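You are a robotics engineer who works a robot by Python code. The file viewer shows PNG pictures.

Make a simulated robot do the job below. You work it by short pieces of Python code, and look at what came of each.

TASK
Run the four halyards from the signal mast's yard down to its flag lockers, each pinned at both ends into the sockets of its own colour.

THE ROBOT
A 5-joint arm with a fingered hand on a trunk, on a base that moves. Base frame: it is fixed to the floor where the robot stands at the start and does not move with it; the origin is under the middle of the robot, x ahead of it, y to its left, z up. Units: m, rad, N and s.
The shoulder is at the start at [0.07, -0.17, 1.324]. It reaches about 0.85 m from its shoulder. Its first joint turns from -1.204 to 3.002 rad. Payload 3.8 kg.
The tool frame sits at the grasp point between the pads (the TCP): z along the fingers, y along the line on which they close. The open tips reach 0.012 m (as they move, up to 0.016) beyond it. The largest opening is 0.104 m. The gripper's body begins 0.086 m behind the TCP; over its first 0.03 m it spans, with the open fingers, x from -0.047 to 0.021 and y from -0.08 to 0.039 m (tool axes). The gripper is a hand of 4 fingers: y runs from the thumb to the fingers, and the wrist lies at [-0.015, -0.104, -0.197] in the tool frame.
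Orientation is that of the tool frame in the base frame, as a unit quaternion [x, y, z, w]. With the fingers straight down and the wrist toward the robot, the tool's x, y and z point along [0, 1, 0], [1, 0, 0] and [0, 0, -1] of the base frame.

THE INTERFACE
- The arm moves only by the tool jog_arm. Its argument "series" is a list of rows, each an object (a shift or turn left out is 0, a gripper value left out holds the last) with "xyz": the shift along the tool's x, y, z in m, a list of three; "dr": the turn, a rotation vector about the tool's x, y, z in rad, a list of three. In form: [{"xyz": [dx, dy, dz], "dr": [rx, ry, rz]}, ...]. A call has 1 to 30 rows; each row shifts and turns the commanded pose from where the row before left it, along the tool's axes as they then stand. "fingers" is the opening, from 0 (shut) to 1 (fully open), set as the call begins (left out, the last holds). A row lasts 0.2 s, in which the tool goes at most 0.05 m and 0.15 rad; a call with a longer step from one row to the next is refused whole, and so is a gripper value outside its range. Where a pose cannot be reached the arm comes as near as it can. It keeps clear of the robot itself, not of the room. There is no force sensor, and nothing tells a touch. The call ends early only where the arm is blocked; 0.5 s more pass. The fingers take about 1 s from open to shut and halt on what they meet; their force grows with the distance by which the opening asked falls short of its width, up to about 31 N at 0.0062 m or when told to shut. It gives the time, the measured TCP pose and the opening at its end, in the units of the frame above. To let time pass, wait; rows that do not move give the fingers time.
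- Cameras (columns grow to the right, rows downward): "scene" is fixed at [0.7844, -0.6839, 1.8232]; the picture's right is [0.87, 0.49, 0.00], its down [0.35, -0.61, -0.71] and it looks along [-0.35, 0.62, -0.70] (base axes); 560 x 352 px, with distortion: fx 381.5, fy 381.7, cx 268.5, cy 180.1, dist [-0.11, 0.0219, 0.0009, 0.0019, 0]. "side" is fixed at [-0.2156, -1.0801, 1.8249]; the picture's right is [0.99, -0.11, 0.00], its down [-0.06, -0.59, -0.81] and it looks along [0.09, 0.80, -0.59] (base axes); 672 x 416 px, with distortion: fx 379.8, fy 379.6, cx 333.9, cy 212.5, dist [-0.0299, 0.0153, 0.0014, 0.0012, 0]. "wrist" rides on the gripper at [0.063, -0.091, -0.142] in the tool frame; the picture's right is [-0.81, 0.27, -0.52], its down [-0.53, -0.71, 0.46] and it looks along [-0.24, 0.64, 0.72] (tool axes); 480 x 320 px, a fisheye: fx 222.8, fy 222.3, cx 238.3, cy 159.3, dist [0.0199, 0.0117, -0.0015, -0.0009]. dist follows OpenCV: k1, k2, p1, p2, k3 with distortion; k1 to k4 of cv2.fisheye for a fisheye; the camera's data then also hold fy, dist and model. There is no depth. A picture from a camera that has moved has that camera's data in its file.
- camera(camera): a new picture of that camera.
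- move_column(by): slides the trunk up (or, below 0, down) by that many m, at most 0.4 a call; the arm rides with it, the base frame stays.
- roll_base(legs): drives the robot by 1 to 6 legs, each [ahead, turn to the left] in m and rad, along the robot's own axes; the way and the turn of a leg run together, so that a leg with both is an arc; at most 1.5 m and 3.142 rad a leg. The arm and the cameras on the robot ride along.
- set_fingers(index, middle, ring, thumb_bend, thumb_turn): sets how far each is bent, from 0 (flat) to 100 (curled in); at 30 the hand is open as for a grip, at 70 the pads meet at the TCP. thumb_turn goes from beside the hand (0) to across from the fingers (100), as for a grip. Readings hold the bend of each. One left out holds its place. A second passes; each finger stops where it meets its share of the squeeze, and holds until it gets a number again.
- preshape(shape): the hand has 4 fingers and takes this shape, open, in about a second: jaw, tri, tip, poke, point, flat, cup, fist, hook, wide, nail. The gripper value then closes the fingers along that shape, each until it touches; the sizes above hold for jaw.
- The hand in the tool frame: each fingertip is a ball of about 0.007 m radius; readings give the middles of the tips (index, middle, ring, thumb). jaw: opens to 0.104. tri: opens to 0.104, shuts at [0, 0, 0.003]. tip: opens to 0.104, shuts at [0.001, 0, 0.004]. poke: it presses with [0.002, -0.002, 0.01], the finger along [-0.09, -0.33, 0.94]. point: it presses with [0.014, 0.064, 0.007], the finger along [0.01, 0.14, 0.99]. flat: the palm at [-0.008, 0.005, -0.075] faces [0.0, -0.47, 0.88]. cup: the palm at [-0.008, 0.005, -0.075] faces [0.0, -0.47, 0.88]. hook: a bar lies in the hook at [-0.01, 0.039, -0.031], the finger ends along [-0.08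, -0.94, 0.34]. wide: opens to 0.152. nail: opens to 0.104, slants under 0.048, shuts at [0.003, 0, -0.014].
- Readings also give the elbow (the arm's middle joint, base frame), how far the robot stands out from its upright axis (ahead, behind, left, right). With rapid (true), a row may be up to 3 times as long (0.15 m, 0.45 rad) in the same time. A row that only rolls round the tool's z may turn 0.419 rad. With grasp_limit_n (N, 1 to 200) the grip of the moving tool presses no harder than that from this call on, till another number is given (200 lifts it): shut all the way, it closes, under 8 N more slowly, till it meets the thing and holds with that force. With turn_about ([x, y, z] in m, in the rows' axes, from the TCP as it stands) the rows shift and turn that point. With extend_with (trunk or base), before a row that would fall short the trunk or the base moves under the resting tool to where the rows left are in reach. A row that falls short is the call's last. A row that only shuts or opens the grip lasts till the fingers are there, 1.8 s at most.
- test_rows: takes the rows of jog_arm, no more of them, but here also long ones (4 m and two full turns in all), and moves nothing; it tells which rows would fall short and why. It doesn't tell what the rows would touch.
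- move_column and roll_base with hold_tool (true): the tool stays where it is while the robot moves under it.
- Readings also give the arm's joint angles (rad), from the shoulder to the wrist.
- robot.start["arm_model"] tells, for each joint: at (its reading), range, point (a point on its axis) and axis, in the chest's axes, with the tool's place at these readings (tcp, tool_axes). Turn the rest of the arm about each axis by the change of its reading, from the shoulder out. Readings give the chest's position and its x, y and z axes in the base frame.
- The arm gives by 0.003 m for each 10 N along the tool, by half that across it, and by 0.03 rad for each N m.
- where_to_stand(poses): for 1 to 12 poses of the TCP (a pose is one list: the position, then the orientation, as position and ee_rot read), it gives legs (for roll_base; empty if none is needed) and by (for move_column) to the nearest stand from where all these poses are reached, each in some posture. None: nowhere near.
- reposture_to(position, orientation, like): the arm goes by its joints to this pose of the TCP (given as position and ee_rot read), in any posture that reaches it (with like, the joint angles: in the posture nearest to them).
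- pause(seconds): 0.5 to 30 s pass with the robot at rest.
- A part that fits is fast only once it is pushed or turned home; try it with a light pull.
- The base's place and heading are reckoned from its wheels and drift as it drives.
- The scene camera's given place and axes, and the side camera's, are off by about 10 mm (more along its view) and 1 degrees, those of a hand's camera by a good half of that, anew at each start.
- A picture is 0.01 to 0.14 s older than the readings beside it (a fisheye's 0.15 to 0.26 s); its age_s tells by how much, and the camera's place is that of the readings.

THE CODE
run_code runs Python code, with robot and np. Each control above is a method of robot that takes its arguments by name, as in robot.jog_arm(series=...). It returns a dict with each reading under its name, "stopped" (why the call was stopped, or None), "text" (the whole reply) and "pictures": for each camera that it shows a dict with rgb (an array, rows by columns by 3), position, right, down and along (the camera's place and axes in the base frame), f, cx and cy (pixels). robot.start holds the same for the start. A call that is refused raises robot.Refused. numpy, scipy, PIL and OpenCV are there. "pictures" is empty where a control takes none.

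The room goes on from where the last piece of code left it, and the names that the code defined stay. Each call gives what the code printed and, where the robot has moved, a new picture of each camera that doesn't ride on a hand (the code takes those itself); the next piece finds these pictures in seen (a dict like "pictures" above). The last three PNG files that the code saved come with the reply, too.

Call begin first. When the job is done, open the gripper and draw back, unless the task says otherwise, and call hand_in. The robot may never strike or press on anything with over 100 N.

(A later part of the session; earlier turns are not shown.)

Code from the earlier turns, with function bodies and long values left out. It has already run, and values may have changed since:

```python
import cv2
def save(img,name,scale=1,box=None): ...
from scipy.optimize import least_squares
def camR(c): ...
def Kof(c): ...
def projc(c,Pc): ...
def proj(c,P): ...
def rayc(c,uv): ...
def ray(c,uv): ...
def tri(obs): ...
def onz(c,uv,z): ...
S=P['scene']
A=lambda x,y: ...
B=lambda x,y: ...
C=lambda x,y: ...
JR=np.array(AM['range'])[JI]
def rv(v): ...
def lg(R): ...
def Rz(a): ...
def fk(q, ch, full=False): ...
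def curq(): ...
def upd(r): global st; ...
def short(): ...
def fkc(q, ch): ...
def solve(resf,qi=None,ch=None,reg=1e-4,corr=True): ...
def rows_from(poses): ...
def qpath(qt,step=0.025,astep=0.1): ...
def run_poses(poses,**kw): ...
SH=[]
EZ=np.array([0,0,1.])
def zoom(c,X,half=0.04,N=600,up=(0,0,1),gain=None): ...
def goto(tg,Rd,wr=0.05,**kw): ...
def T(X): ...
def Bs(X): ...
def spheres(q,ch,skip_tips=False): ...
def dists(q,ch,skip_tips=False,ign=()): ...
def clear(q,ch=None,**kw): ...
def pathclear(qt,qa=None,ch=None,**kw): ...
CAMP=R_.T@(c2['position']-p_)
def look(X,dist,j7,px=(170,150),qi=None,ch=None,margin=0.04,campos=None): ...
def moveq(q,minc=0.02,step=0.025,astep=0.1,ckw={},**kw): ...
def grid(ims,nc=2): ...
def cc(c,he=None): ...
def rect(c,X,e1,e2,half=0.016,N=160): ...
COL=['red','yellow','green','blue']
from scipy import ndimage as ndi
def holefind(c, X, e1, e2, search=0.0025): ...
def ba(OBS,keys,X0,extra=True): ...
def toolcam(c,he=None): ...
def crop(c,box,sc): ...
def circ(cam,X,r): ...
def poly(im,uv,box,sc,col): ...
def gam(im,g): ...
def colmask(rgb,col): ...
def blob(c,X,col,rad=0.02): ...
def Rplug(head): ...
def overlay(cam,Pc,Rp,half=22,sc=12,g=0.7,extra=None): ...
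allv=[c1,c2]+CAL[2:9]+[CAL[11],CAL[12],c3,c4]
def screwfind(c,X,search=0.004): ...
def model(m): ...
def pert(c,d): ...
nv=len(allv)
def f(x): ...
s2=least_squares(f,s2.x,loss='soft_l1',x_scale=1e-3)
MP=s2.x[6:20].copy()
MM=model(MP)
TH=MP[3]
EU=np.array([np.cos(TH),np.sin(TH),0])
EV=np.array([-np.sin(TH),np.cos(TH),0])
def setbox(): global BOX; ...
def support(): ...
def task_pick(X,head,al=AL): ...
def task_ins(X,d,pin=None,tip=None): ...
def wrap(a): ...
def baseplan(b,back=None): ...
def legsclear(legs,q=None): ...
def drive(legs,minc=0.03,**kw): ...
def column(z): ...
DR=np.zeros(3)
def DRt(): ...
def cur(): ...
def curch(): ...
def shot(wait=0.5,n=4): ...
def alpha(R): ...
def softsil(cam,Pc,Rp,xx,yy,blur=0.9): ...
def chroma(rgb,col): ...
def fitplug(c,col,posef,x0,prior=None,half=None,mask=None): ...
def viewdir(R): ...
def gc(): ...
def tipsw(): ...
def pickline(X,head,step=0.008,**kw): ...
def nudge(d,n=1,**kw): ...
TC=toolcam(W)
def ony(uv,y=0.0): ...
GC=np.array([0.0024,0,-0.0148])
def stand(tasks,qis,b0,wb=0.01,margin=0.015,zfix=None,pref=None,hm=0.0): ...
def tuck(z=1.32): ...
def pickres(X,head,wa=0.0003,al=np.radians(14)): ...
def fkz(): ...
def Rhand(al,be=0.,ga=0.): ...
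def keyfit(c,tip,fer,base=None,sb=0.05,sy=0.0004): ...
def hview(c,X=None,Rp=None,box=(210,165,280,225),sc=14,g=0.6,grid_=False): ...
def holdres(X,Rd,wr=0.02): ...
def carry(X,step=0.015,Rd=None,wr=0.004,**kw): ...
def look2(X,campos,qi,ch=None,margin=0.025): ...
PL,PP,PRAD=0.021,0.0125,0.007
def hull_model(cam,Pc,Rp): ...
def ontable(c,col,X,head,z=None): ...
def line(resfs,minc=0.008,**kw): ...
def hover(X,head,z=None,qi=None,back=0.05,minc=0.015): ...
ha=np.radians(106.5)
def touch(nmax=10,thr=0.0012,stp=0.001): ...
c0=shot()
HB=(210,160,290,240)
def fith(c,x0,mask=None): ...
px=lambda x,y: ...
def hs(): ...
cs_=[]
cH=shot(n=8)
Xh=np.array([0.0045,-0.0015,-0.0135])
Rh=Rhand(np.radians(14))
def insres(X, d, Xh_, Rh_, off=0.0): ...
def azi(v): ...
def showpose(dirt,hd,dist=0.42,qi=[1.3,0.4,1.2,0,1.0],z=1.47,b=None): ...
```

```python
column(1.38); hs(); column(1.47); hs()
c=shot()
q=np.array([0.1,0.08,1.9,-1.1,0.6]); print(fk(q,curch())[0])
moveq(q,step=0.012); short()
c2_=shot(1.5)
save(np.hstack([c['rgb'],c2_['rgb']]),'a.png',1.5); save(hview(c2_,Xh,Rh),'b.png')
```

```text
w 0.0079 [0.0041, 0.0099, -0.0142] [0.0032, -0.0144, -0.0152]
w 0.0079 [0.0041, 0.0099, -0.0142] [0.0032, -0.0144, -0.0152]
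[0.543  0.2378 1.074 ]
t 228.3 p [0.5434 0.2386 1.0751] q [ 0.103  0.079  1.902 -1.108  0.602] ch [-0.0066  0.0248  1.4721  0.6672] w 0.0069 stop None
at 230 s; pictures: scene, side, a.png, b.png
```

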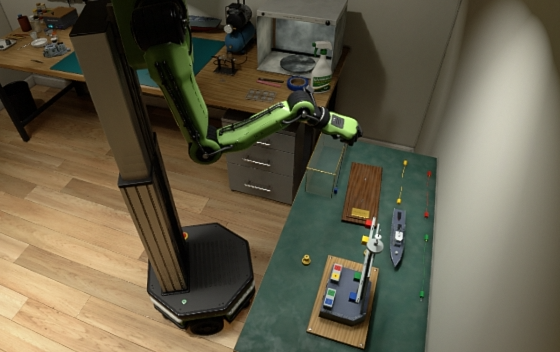

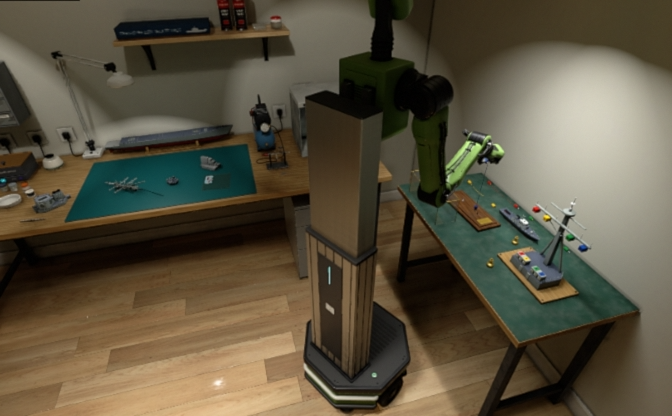

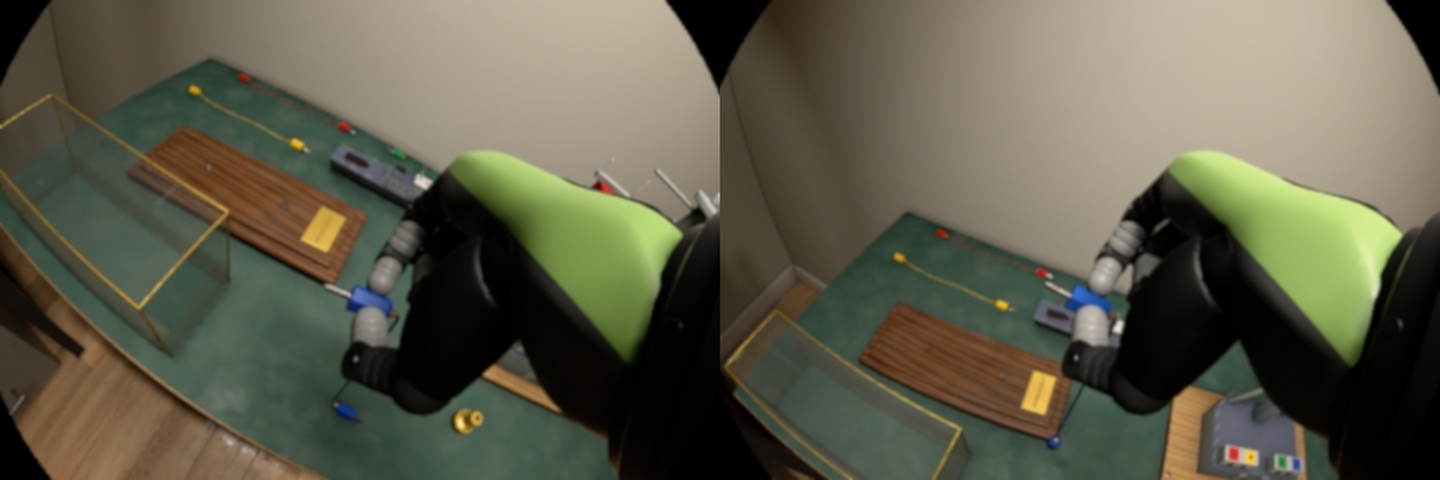

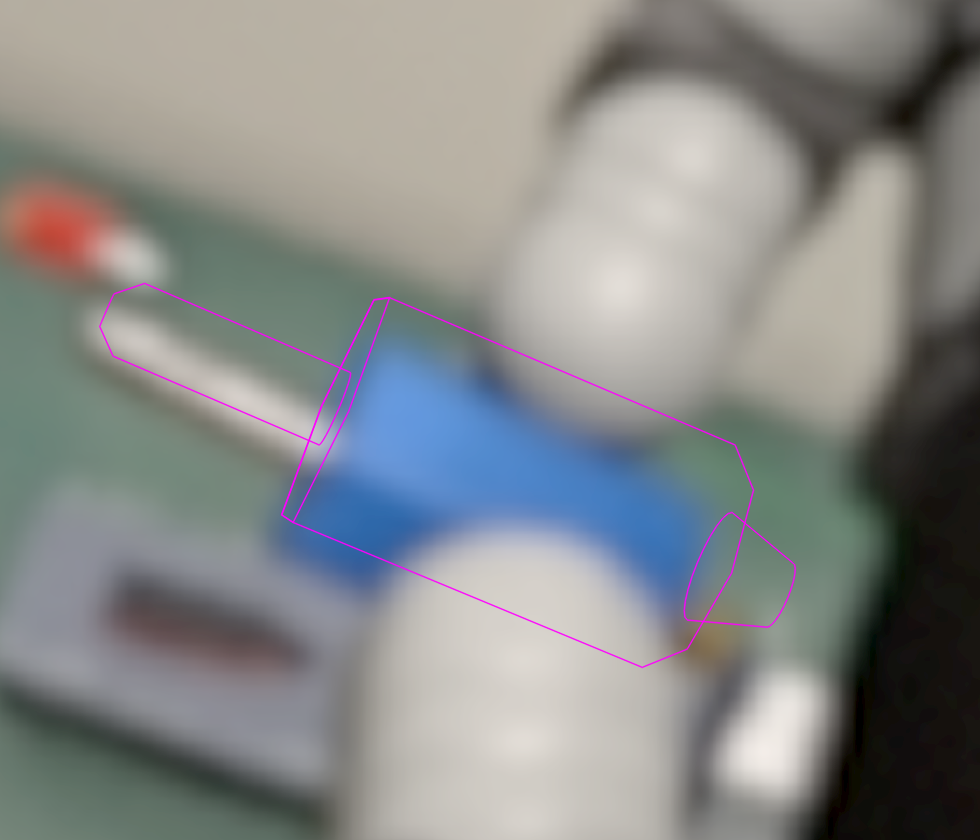

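```python
def posres(X,qref,w=0.01):
    return lambda p,R:p+R@GC-X
def gopos(X,step=0.02,j7=None,minc=0.015,Rd=None,wr=0.01):
    qa=curq(); ch=curch(); pm,Rm=cur(); Rd=Rm if Rd is None else Rd
    def f(q):
        p,R=fkc(q,ch); return np.r_[p+R@GC-X,wr*lg(Rd.T@R),0.01*(q[1]-0.1)]
    s=least_squares(f,np.clip(qa,JR[:,0]+.03,JR[:,1]-.03),bounds=(JR[:,0]+.02,JR[:,1]-.02))
    return moveq(s.x,minc=minc,step=step)
gopos(np.array([0.49,0.04,1.03])); hs(); short()
column(1.40); hs()
gopos(np.array([0.478,0.12,0.90])); hs(); short()
column(1.29); hs()
pickline(np.array([0.468,0.17,0.75]),ha,0.015); hs(); short()
c=shot()
save(c['rgb'],'a.png',2); save(hview(c,Xh,Rh),'b.png')
```

```text
w 0.0068 [0.0031, 0.0103, -0.0131] [0.0021, -0.013, -0.0155]
t 235.1 p [0.4911 0.0408 1.0155] q [-0.394  0.52   2.126 -1.009  1.007] ch [-0.0053  0.0245  1.4728  0.6672] w 0.0068 stop None
w 0.0068 [0.0031, 0.0103, -0.0131] [0.0021, -0.013, -0.0155]
w 0.0069 [0.0031, 0.0103, -0.0131] [0.0021, -0.013, -0.0155]
t 238.5 p [0.4778 0.122  0.8852] q [-0.236  0.211  1.895 -0.929  0.709] ch [-0.007   0.0255  1.401   0.6672] w 0.0069 stop None
w 0.0068 [0.0031, 0.0103, -0.0131] [0.0032, -0.0133, -0.0148]
w 0.0068 [0.0031, 0.0103, -0.0131] [0.0032, -0.0133, -0.0148]
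t 242.0 p [0.4679 0.1738 0.7351] q [-0.115  0.073  1.696 -0.904  0.492] ch [-0.005   0.0263  1.2889  0.6672] w 0.0068 stop None
at 242 s; pictures: scene, side, a.png, b.png
```

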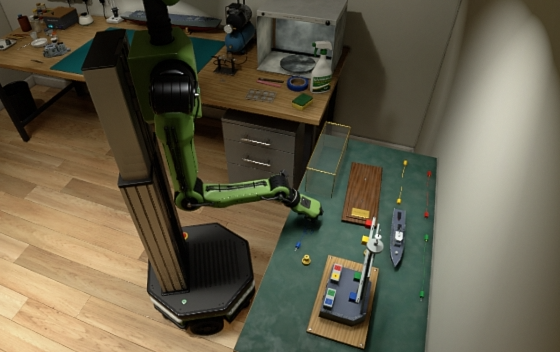

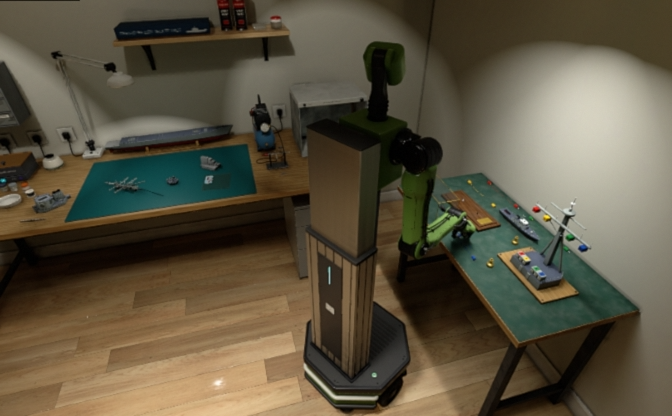

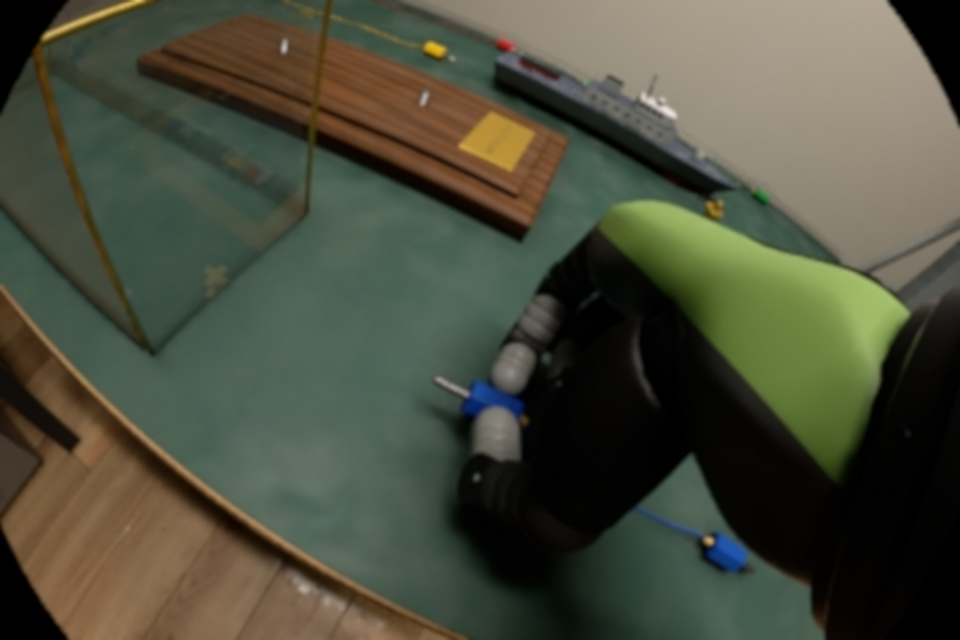

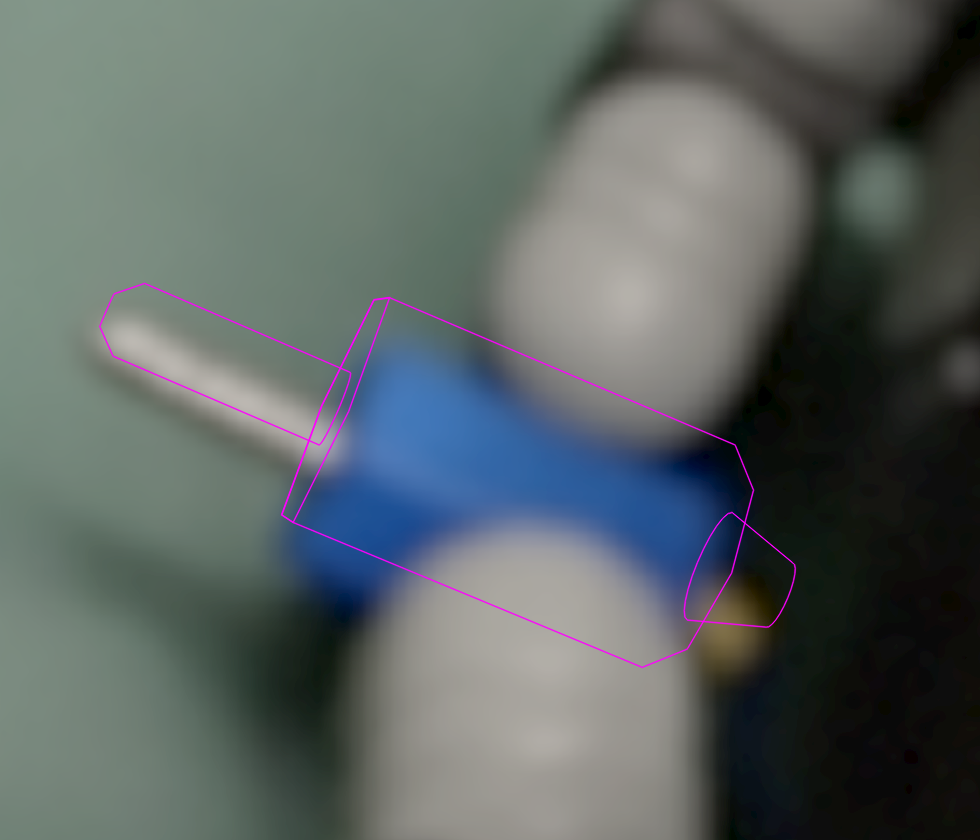

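```python
pickline(np.array([0.452,0.165,0.83]),ha,0.015); hs()
drive([[0,-0.55]],minc=0.02); hs()
c=shot()
save(c['rgb'],'a.png',2); save(hview(c,Xh,Rh),'b.png'); print(gc(),T(gc()))
```

```text
w 0.0068 [0.0031, 0.0103, -0.0131] [0.0032, -0.0133, -0.0148]
legs [[0.0, -0.55]] (np.float64(0.0577), 2, 'brass1') [-0.005   0.0262  1.2889  0.1172]
t 246.1 p [ 0.4587 -0.0953  0.8131] q [-0.157  0.084  2.016 -1.182  0.501] ch [-0.0048  0.0265  1.2889  0.1177] w 0.0068 stop None
w 0.0068 [0.0031, 0.0103, -0.0131] [0.0032, -0.0133, -0.0148]
[ 0.4585 -0.0959  0.8282] [ 0.4364 -0.1704  0.8282]
at 247 s; pictures: scene, side, a.png, b.png
```

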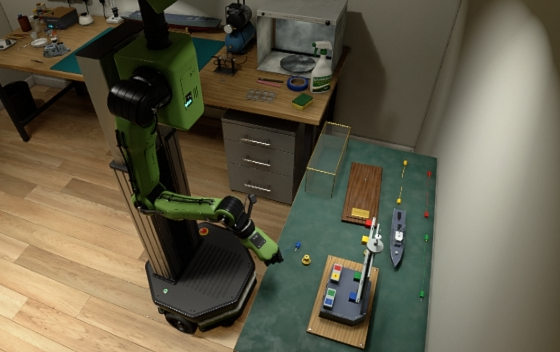

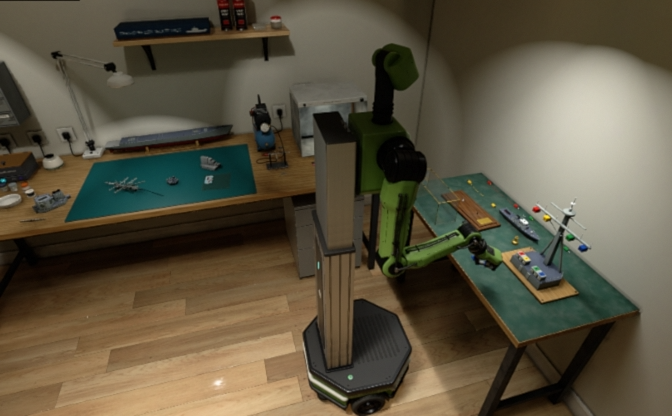

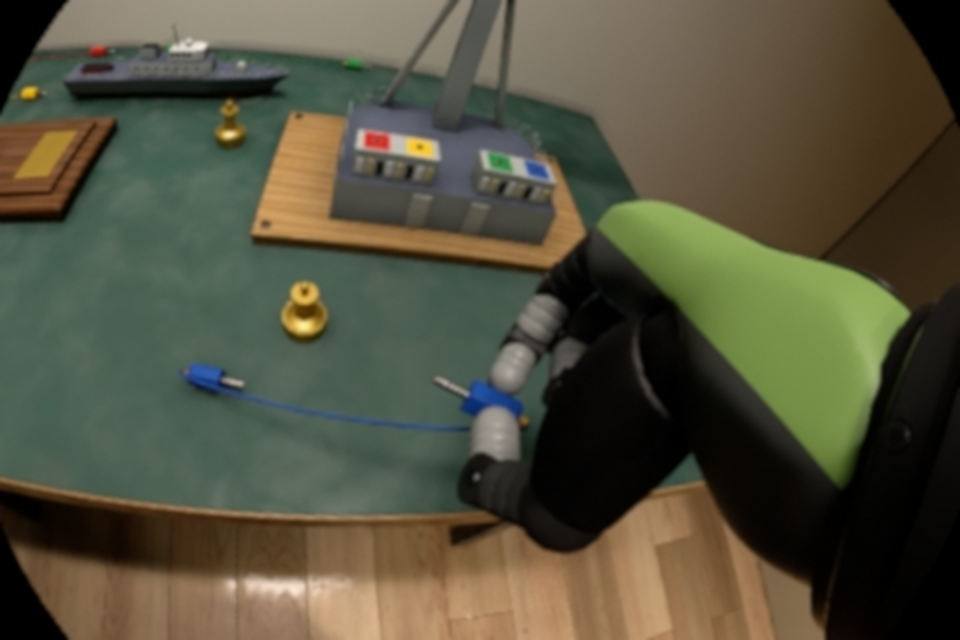

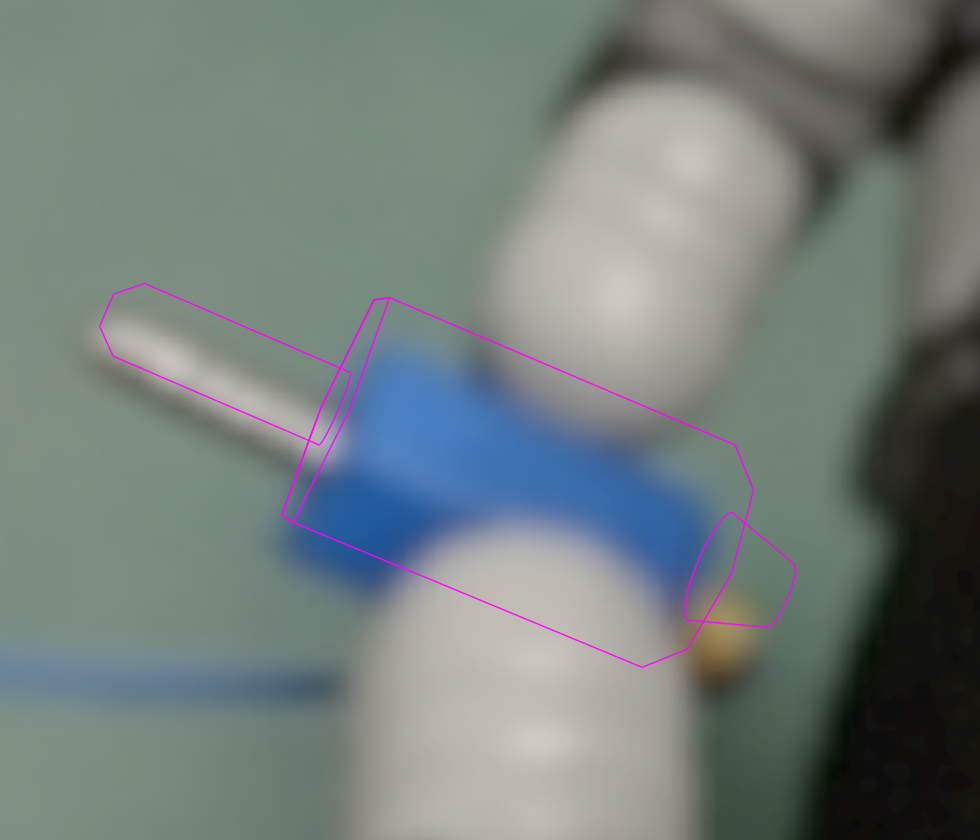

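```python
gopos(Bs([0.47,-0.27,0.83]),step=0.015); hs()
gopos(Bs([0.505,-0.385,0.83]),step=0.015); hs(); short()
c=shot()
save(c['rgb'],'a.png',2); save(hview(c,Xh,Rh),'b.png'); print(gc(),T(gc()))
```

```text
w 0.0068 [0.0031, 0.0103, -0.0131] [0.0032, -0.0133, -0.0148]
w 0.0068 [0.0031, 0.0103, -0.0131] [0.0032, -0.0133, -0.0148]
t 251.0 p [ 0.5589 -0.2989  0.816 ] q [ 0.113  0.456  1.602 -1.133  0.637] ch [-0.0052  0.0262  1.2889  0.1187] w 0.0068 stop None
[ 0.5589 -0.2954  0.8311] [ 0.5024 -0.3837  0.8311]
at 251 s; pictures: scene, side, a.png, b.png
```

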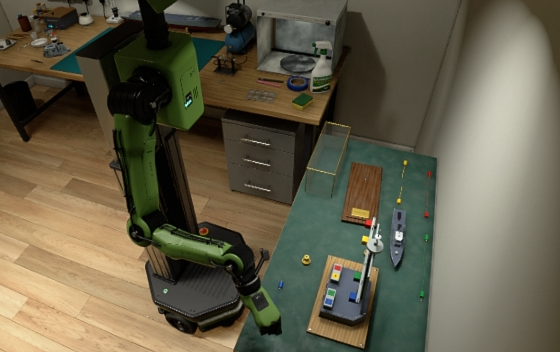

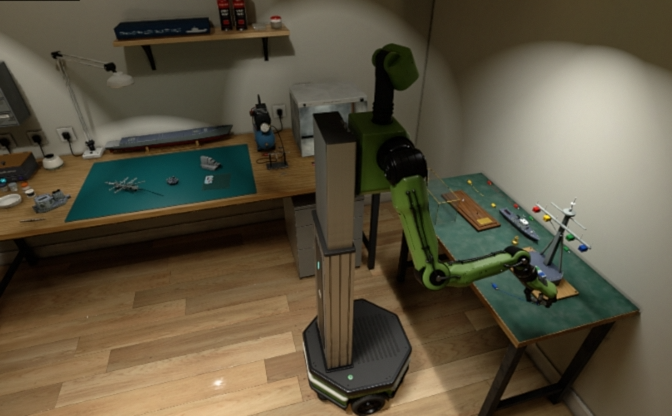

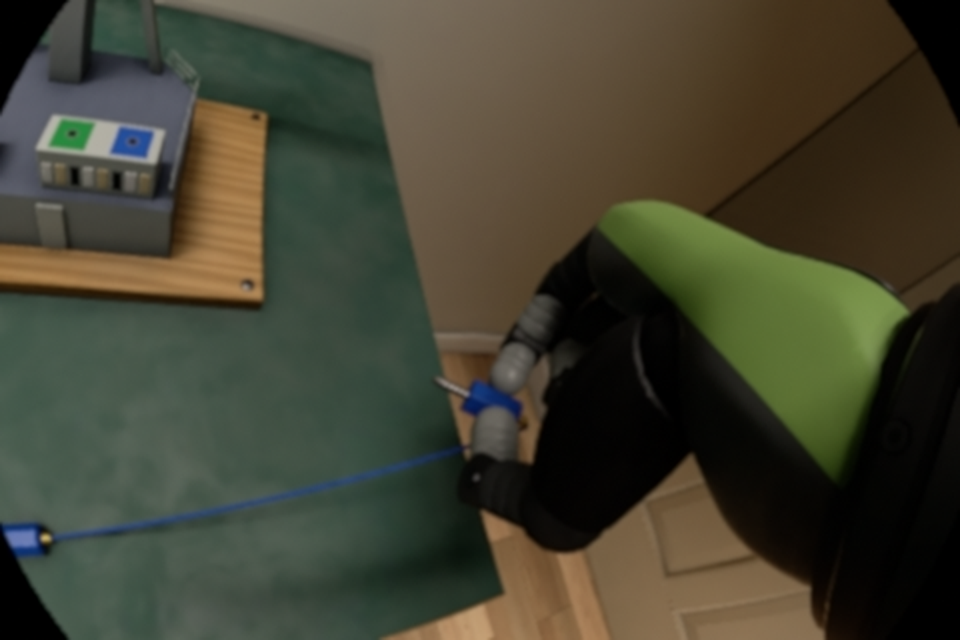

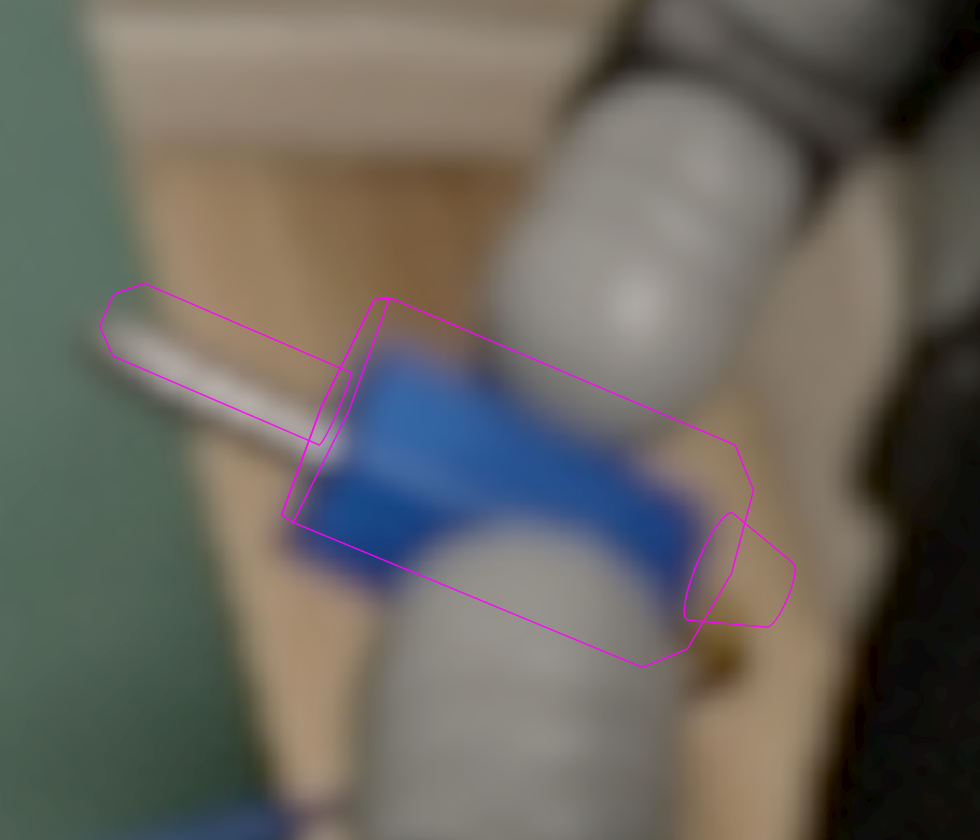

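```python
print('floor/wall',T(onz(c,(235,177),0)),T(onz(c,(290,285),0)),T(onz(c,(300,318),0)))
gopos(Bs([0.57,-0.39,0.83]),step=0.012); hs()
Xh=np.array([0.0042,-0.0018,-0.0115]); Rh=Rhand(np.radians(9))
gopos(Bs([0.575,-0.34,0.87]),step=0.012); hs()
column(1.22)
q,res=solve(insres(Bs([0.60,-0.30,0.845]),-EZ,Xh,Rh),qi=[0.15,0.2,1.5,-0.2,-1.3]); print(q,res,pathclear(q))
for s_ in np.linspace(0,1,6):
    p,R=fk(curq()+(q-curq())*s_,curch()); print(T(p+R@Xh),T(R@Rh[:,0]))
```

```text
floor/wall [ 0.9268 -1.0993  0.    ] [ 0.2191 -1.2748  0.    ] [ 0.0001 -1.2754  0.    ]
w 0.0068 [0.0031, 0.0103, -0.0131] [0.0032, -0.0133, -0.0148]
w 0.0068 [0.0031, 0.0103, -0.0131] [0.0032, -0.0133, -0.0148]
[ 0.0872  0.2574  1.6542 -0.3036 -1.2175] [ 0.  0. -0.  0. -0.  0.] (np.float64(0.0424), 3, 'lockers')
[ 0.5749 -0.3377  0.7976] [ 0.5346  0.8259 -0.1793]
[ 0.584  -0.3322  0.7962] [ 0.2577  0.9025 -0.3451]
[ 0.5926 -0.3269  0.8017] [ 0.0313  0.8282 -0.5595]
[ 0.5997 -0.3206  0.8151] [-0.0935  0.6244 -0.7755]
[ 0.6031 -0.3121  0.8368] [-0.0983  0.3319 -0.9382]
[ 0.6002 -0.3006  0.8661] [-0.0005 -0.0003 -1.    ]
at 256 s; pictures: scene, side
```

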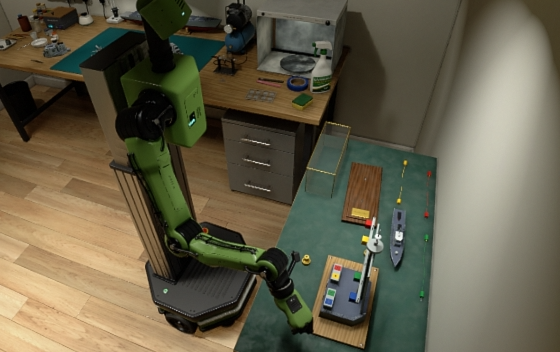

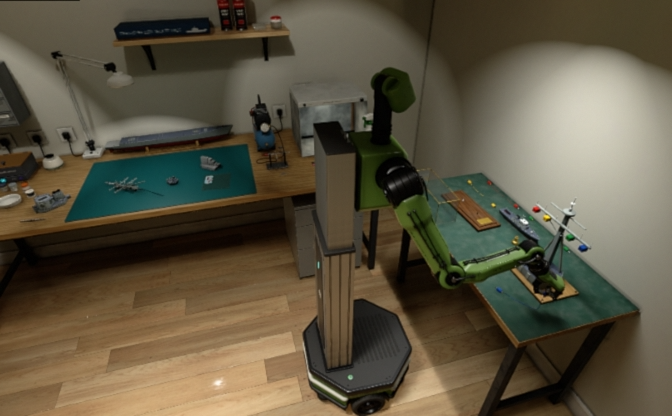

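```python
q,res=solve(insres(Bs([0.60,-0.29,0.828]),-EZ,Xh,Rh),qi=q); print(q,res,pathclear(q))
moveq(q,step=0.012,astep=0.08); hs(); short()
c=shot()
save(c['rgb'],'a.png',2.5); save(hview(c,Xh,Rh),'b.png')
```

```text
[ 0.0823  0.2243  1.6088 -0.2514 -1.2507] [-0. -0.  0. -0.  0.  0.] (np.float64(0.0285), 3, 'lockers')
w 0.0068 [0.0031, 0.0103, -0.0131] [0.0032, -0.0133, -0.0148]
t 261.8 p [ 0.6505 -0.1909  0.8527] q [ 0.082  0.223  1.606 -0.248 -1.251] ch [-0.0053  0.0243  1.2196  0.1187] w 0.0068 stop None
at 262 s; pictures: scene, side, a.png, b.png
```

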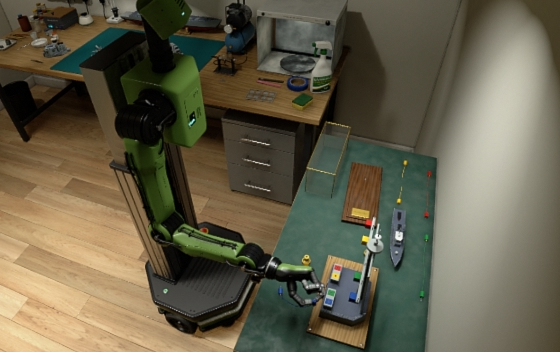

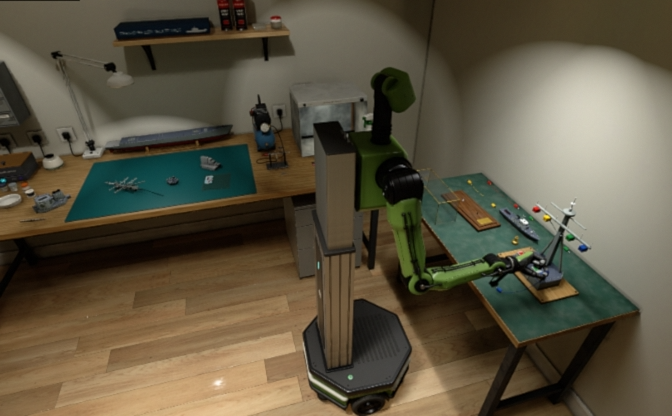

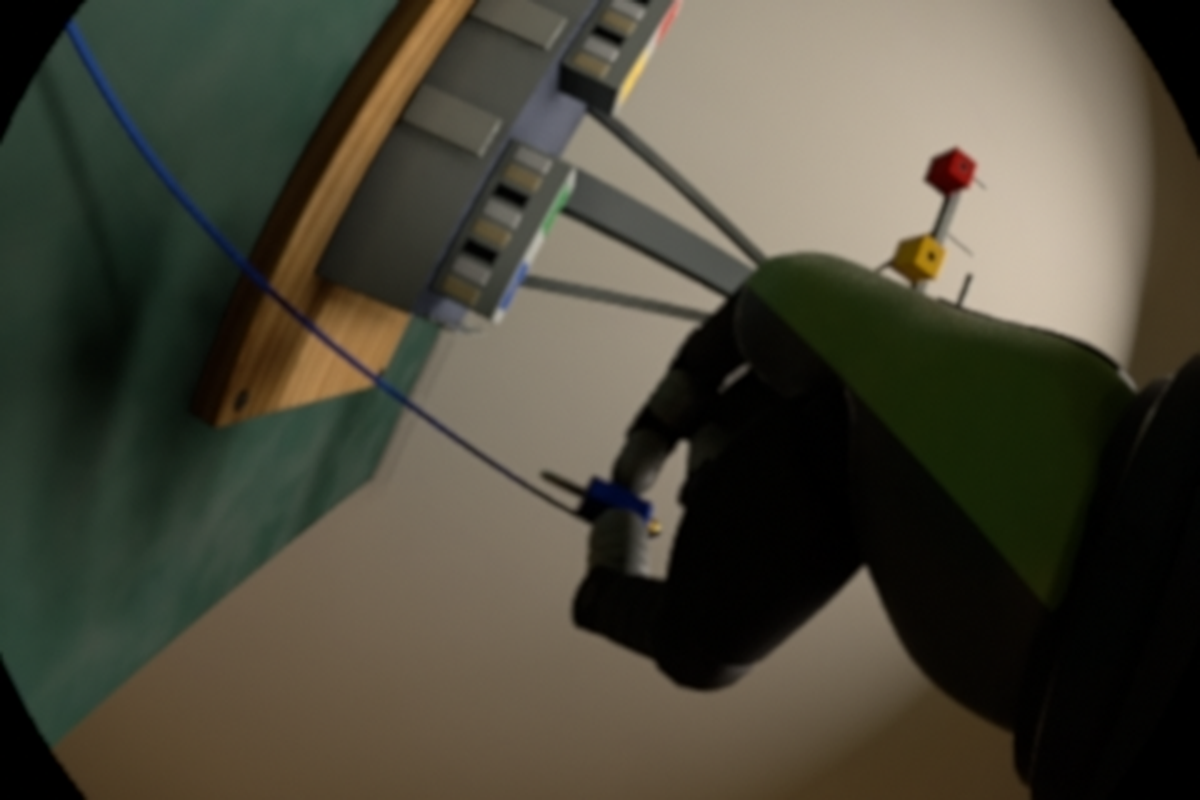

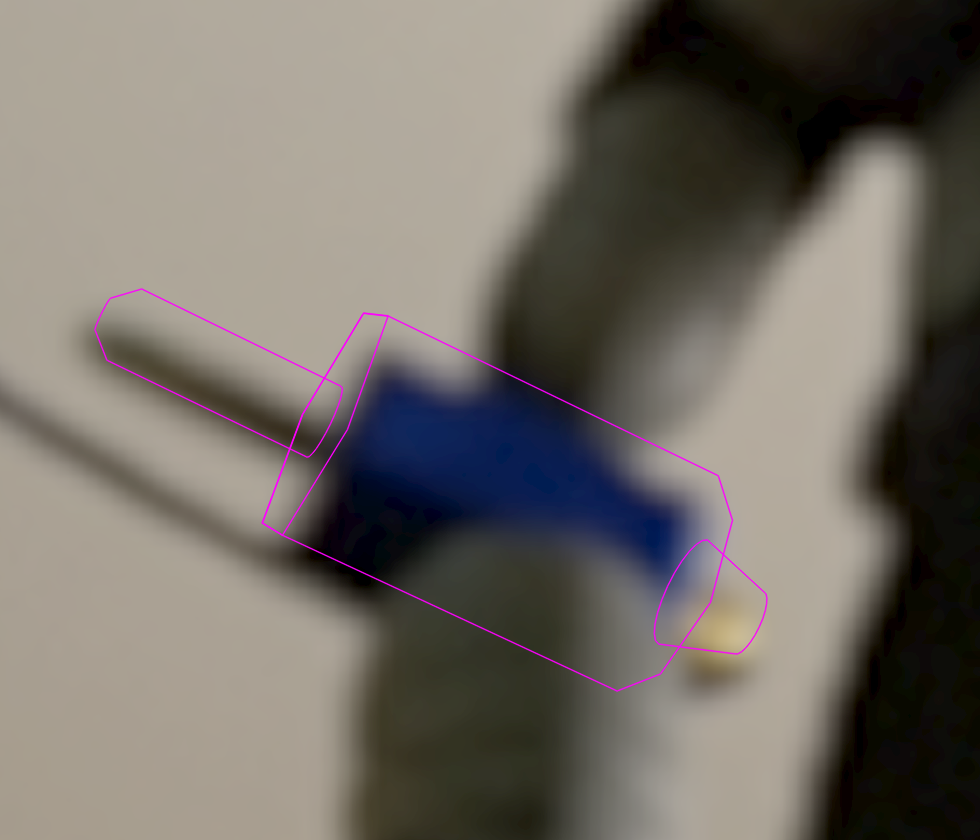

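```python
cL=c
D_=s2.x[23:].reshape(nv,6)
REF=[pert(cc(c_),d) for c_,d in zip(allv,D_)]
def rect2(c,X,e1,e2,w,h,res):
    gx=(np.arange(int(round(w/res)))+.5)*res-w/2; gy=(np.arange(int(round(h/res)))+.5)*res-h/2
    G=np.asarray(X)+gx[None,:,None]*e1+gy[:,None,None]*e2
    uv=proj(c,G.reshape(-1,3)).reshape(len(gy),len(gx),2).astype(np.float32)
    return cv2.remap(np.asarray(c['rgb'],np.float32),uv[...,0],uv[...,1],cv2.INTER_CUBIC),uv
ims=[gam(rect2(c_,Bs([0.6245,-0.1886,0.768]),-EV,-EZ,0.20,0.07,0.0003)[0],0.7) for c_ in [REF[1],REF[2],REF[3],REF[7],REF[8],REF[11],REF[12],cL]]
for im in ims:
    for x in range(0,im.shape[1],100): cv2.line(im,(x,0),(x,8),(255,0,0),1)
    cv2.line(im,(0,33),(im.shape[1],33),(255,0,0),1)
save(grid(ims),'a.png')
```

```text
at 262 s; pictures: a.png
```

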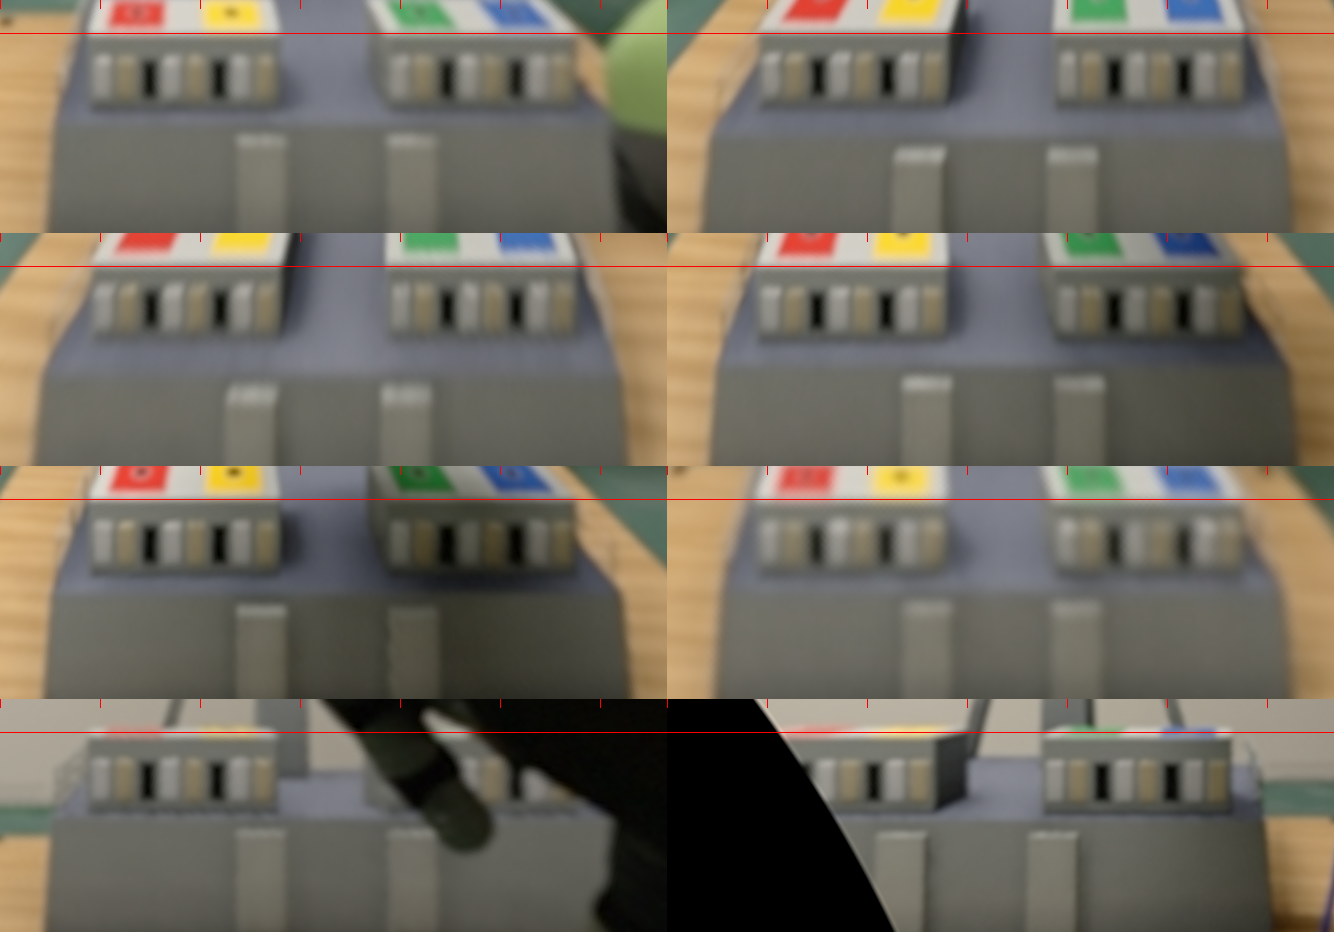

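```python
HM=np.zeros((320,480),np.uint8)
cv2.fillPoly(HM,[(np.array([(1200,340),(1130,365),(1060,325),(900,270),(830,235),(765,240),(710,295),(650,365),(595,455),(530,455),(530,500),(560,540),(550,630),(660,700),(720,715),(800,660),(865,600),(930,710),(1000,750),(1020,800),(1200,800)])/2.5).astype(np.int32)],1)
yy_,xx_=np.mgrid[:320,:480]; HM[np.hypot(xx_-238,yy_-159)>243]=1
OC=MP[:3]
def blobfind(c,X,e1,e2,sx,sy,search,chan):
    res=0.0002; im,uv=rect2(c,X,e1,e2,0.024,0.028,res); g=chan(im); H,Wd=g.shape
    d=ndi.gaussian_filter(g,(sy/res,sx/res))-ndi.gaussian_filter(g,(2.5*sy/res,2.5*sx/res))
    yy,xx=np.mgrid[:H,:Wd]; m=np.hypot(xx-(Wd-1)/2,yy-(H-1)/2)*res<search
    d2=np.where(m,d,1e9); i,j=np.unravel_index(d2.argmin(),d2.shape)
    w=np.maximum(0.4*d[i,j]-d,0)*(np.hypot((xx-j)/sx,(yy-i)/sy)*res<3.3)
    if w.sum()<=0: return None,0
    cx_,cy_=(w*xx).sum()/w.sum(),(w*yy).sum()/w.sum()
    return proj(c,X+e1*(cx_-(Wd-1)/2)*res+e2*(cy_-(H-1)/2)*res)[0],-d[i,j]/(np.median(np.abs(g))+8)
FEAT={}
for k in COL:
    FEAT['L',k]=(MM['L',k],-EV,-EU,0.0009,0.0009,lambda im:im.max(2),0.25,0.3)
    FEAT['Y',k]=(MM['Y',k],-EV,-EZ,0.0009,0.0009,lambda im:im.max(2),0.25,0.3)
for i in range(4): FEAT['S',i]=(MM['S',i],-EV,-EU,0.0012,0.0012,lambda im:im[...,0]-im[...,2],0.5,0.35)
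for i,v in enumerate([0.0551,0.0344,-0.0344,-0.0551]): FEAT['F',i]=(np.r_[(OC-0.0128*EU+v*EV)[:2],0.7794],-EV,-EZ,0.001,0.0028,lambda im:im.mean(2),0.3,0.45)
def detect(c,search,skip=()):
    out=[]
    for k,(X,e1,e2,sx,sy,chan,sg,mincos) in FEAT.items():
        if k in skip: continue
        d=c['position']-X; n=np.cross(e2,e1)
        if n@d/np.linalg.norm(d)<mincos or (X-c['position'])@c['along']<0.01: continue
        uv=proj(c,X)[0]
        if not(6<uv[0]<474 and 6<uv[1]<314) or HM[int(uv[1]),int(uv[0])]: continue
        u2,q=blobfind(c,X,e1,e2,sx,sy,search,chan)
        if u2 is not None and q>0.04: out.append((k,X,u2,sg,q))
    return out
# refine the pigeonholes from the reference views
for i in range(4):
    ob=[]
    for c_ in REF:
        ob+=[(c_,o[2]) for o in detect(c_,0.003) if o[0]==('F',i) and o[4]>0.15]
    X,e=tri(ob); ob=[o for o,x in zip(ob,e) if np.hypot(*x)<0.8]; X,e=tri(ob); print(i,len(ob),T(X),np.abs(e).max())
    FEAT['F',i]=(X,)+FEAT['F',i][1:]
def localize(c,sxy=0.004,syaw=0.012,skip=(),verbose=True,search=0.006):
    x=np.zeros(6); sg=np.array([0.004,0.004,syaw,sxy,sxy,0.001])
    for it,se in enumerate((search,0.003,0.002)):
        ob=detect(pert(c,x),se,skip)
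        def f(x):
            cp=pert(c,x); return np.r_[np.concatenate([(proj(cp,X)[0]-uv)/s_ for k,X,uv,s_,q in ob]+[np.zeros(0)]),x/sg]
        s=least_squares(f,x,loss='cauchy',f_scale=2.0 if it else 5.0,x_scale=sg); x=s.x
    cov=np.linalg.inv(s.jac.T@s.jac); e=s.fun[:-6].reshape(-1,2)
    if verbose: print('loc',x,'sd',np.sqrt(np.diag(cov))[3:],' '.join(f"{o[0][0]}{str(o[0][1])[0]}:{np.hypot(*r)*o[3]:.1f}" for o,r in zip(ob,e)))
    cp=pert(c,x); cp['x']=x; cp['n']=len(ob)
    Rc=camR(cp); Rt=Rc@camR(TC).T; cp['ttrue']=(cp['position']-Rt@TC['position'],Rt)
    return cp
for c_ in SH[-3:]: l=localize(c_)
```

```text
0 10 [ 0.6256 -0.1333  0.7787] 0.3
1 11 [ 0.6254 -0.1543  0.7788] 0.4
2 10 [ 0.6253 -0.223   0.779 ] 0.3
3 10 [ 0.6252 -0.2439  0.7792] 0.4
loc [ 0.0004  0.0016 -0.0044 -0.     -0.0014 -0.0006] sd [0.001  0.0014 0.0008] Lr:0.0 Ly:0.0 Lg:0.2 S0:0.2 S2:0.2 F0:0.1 F1:0.2 F2:0.0 F3:0.1
loc [ 0.0004 -0.0009 -0.0043 -0.0002 -0.0011  0.0002] sd [0.0009 0.0011 0.0007] Lg:0.1 Lb:0.1 S1:0.2 S3:0.1 F2:0.0 F3:0.1
loc [-0.0017 -0.0008 -0.0089  0.     -0.0024  0.001 ] sd [0.0007 0.0008 0.0005] Yr:0.1 Yy:0.0 S1:0.1 F1:0.2 F2:0.1 F3:0.2
at 262 s; pictures: none, as the robot has not moved
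```

```python
def setdrift(l,c,frac=1.0):
    global DR
    assert np.allclose(c['DR'],DR)
    th=l['x'][2]*frac; P0=c['tool'][0]; P1=c['position']+l['x'][3:]+rv(l['x'][:3])@(P0-c['position']); P1=P0+(P1-P0)*frac
    t=P1-Rz(th)@P0; R,t0=DRt(); tn=Rz(th)@t0+t
    DR=np.array([tn[0],tn[1],DR[2]+th]); print('DR',DR)
setdrift(l,cL,0.8)
def keyfit(c,tip,fer,al0=None,sb=0.03,sy=0.0004,ymid=None,ferw=0.5):
    ft=np.array(c['st']['fingertips']); mid=ft[[0,3]].mean(0)
    if ymid is not None: mid[1]=ymid
    def f(x):
        Rp=Rhand(x[3],x[4]); X=x[:3]
        r=[(proj(TC,X+Rp[:,0]*(PL/2+PP-0.0012))[0]-tip)/0.3]
        if fer is not None: r.append((proj(TC,X-Rp[:,0]*(PL/2+0.0025))[0]-fer)/ferw)
        return np.r_[np.concatenate(r),((mid-X)@Rp[:,1])/sy,x[4]/sb,0 if al0 is None else (x[3]-al0)/0.05]
    s=least_squares(f,np.r_[mid,0.2,0],x_scale=[1e-3]*3+[.05,.05]); x=s.x; Rp=Rhand(x[3],x[4])
    print('centre',x[:3],'rel',Rp.T@(x[:3]-mid),'al,be',np.degrees(x[3:]),'tip',x[:3]+Rp[:,0]*(PL/2+PP),'res',s.fun.round(1))
    return x[:3],Rp
hp=lambda x,y:np.array([210+x/14,165+y/14])
print('c0 check'); keyfit(c0,np.array([215+58/12,165+303/12]),np.array([215+595/12,165+515/12]),ymid=-0.002)
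Xh,Rh=keyfit(cL,hp(108,348),hp(720,640),ymid=-0.0016)
def insline(X,d,off,step=0.006,**kw):
    p,R=cur(); tip=p+R@(Xh+Rh[:,0]*(PL/2+PP)); tg=X-off*d; n=max(1,int(np.ceil(np.linalg.norm(tg-tip)/step)))
    d0=R@Rh[:,0]
    nz=lambda v:v/np.linalg.norm(v)
    return line([insres(tip+(tg-tip)*s_,nz(d0+(d-d0)*s_),Xh,Rh) for s_ in np.linspace(0,1,n+1)[1:]],**kw)
HL=MM['L','blue']
insline(HL,-EZ,0.025); insline(HL,-EZ,0.008); hs(); short()
c=shot(); l=localize(c,0.0015,0.005)
def tipw(l):
    p,R=l['ttrue']; return p+R@(Xh+Rh[:,0]*(PL/2+PP)),R@Rh[:,0]
t_,d_=tipw(l); print('tip-hole',T(t_-HL),T(d_))
def iview(l,H,dd,box=(195,160,275,225),sc=12,g=0.6,model=True):
    im=gam(crop(l,box,sc),g)
    if model:
        for h in hull_model(TC,Xh,Rh): poly(im,h,box,sc,(255,0,255))
        e1=np.cross(dd,EV);t=np.linspace(0,2*np.pi,30)[:,None]
        poly(im,proj(l,H+0.002*(e1*np.cos(t)+EV*np.sin(t))),box,sc,(0,255,0)); poly(im,proj(l,np.array([H,H-0.006*dd])),box,sc,(0,255,0))
    return im
save(c['rgb'],'a.png',2); save(iview(l,HL,-EZ),'b.png')
```

```text
DR [ 0.0013  0.0016 -0.0071]
c0 check
centre [ 0.0032 -0.0019 -0.0128] rel [0.0019 0.0001 0.0014] al,be [16.0823 -0.2255] tip [ 0.0253 -0.002  -0.0064] res [-0.2 -0.1  0.3  0.2 -0.2 -0.1  0. ]
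centre [ 0.0035 -0.0018 -0.0091] rel [ 0.0014 -0.0003  0.0047] al,be [12.3272  1.5726] tip [ 0.026  -0.0012 -0.0042] res [ 0.8  0.4 -1.2 -1.3  0.7  0.9  0. ]
w 0.0056 [0.0037, 0.0093, -0.0137] [0.0032, -0.0133, -0.0148]
t 265.8 p [ 0.679  -0.1422  0.8245] q [ 0.195  0.084  1.44  -0.251 -1.379] ch [-0.0039  0.0259  1.2196  0.1116] w 0.0056 stop None
loc [-0.0001  0.0021  0.002  -0.0014 -0.0007 -0.0005] sd [0.0003 0.0004 0.0003] Yr:0.1 Yb:0.1 S1:0.0 F0:0.1 F1:0.0 F2:0.4 F3:0.7
tip-hole [0.0016 0.0013 0.0073] [ 0.0003 -0.0021 -1.    ]
at 266 s; pictures: scene, side, a.png, b.png
```

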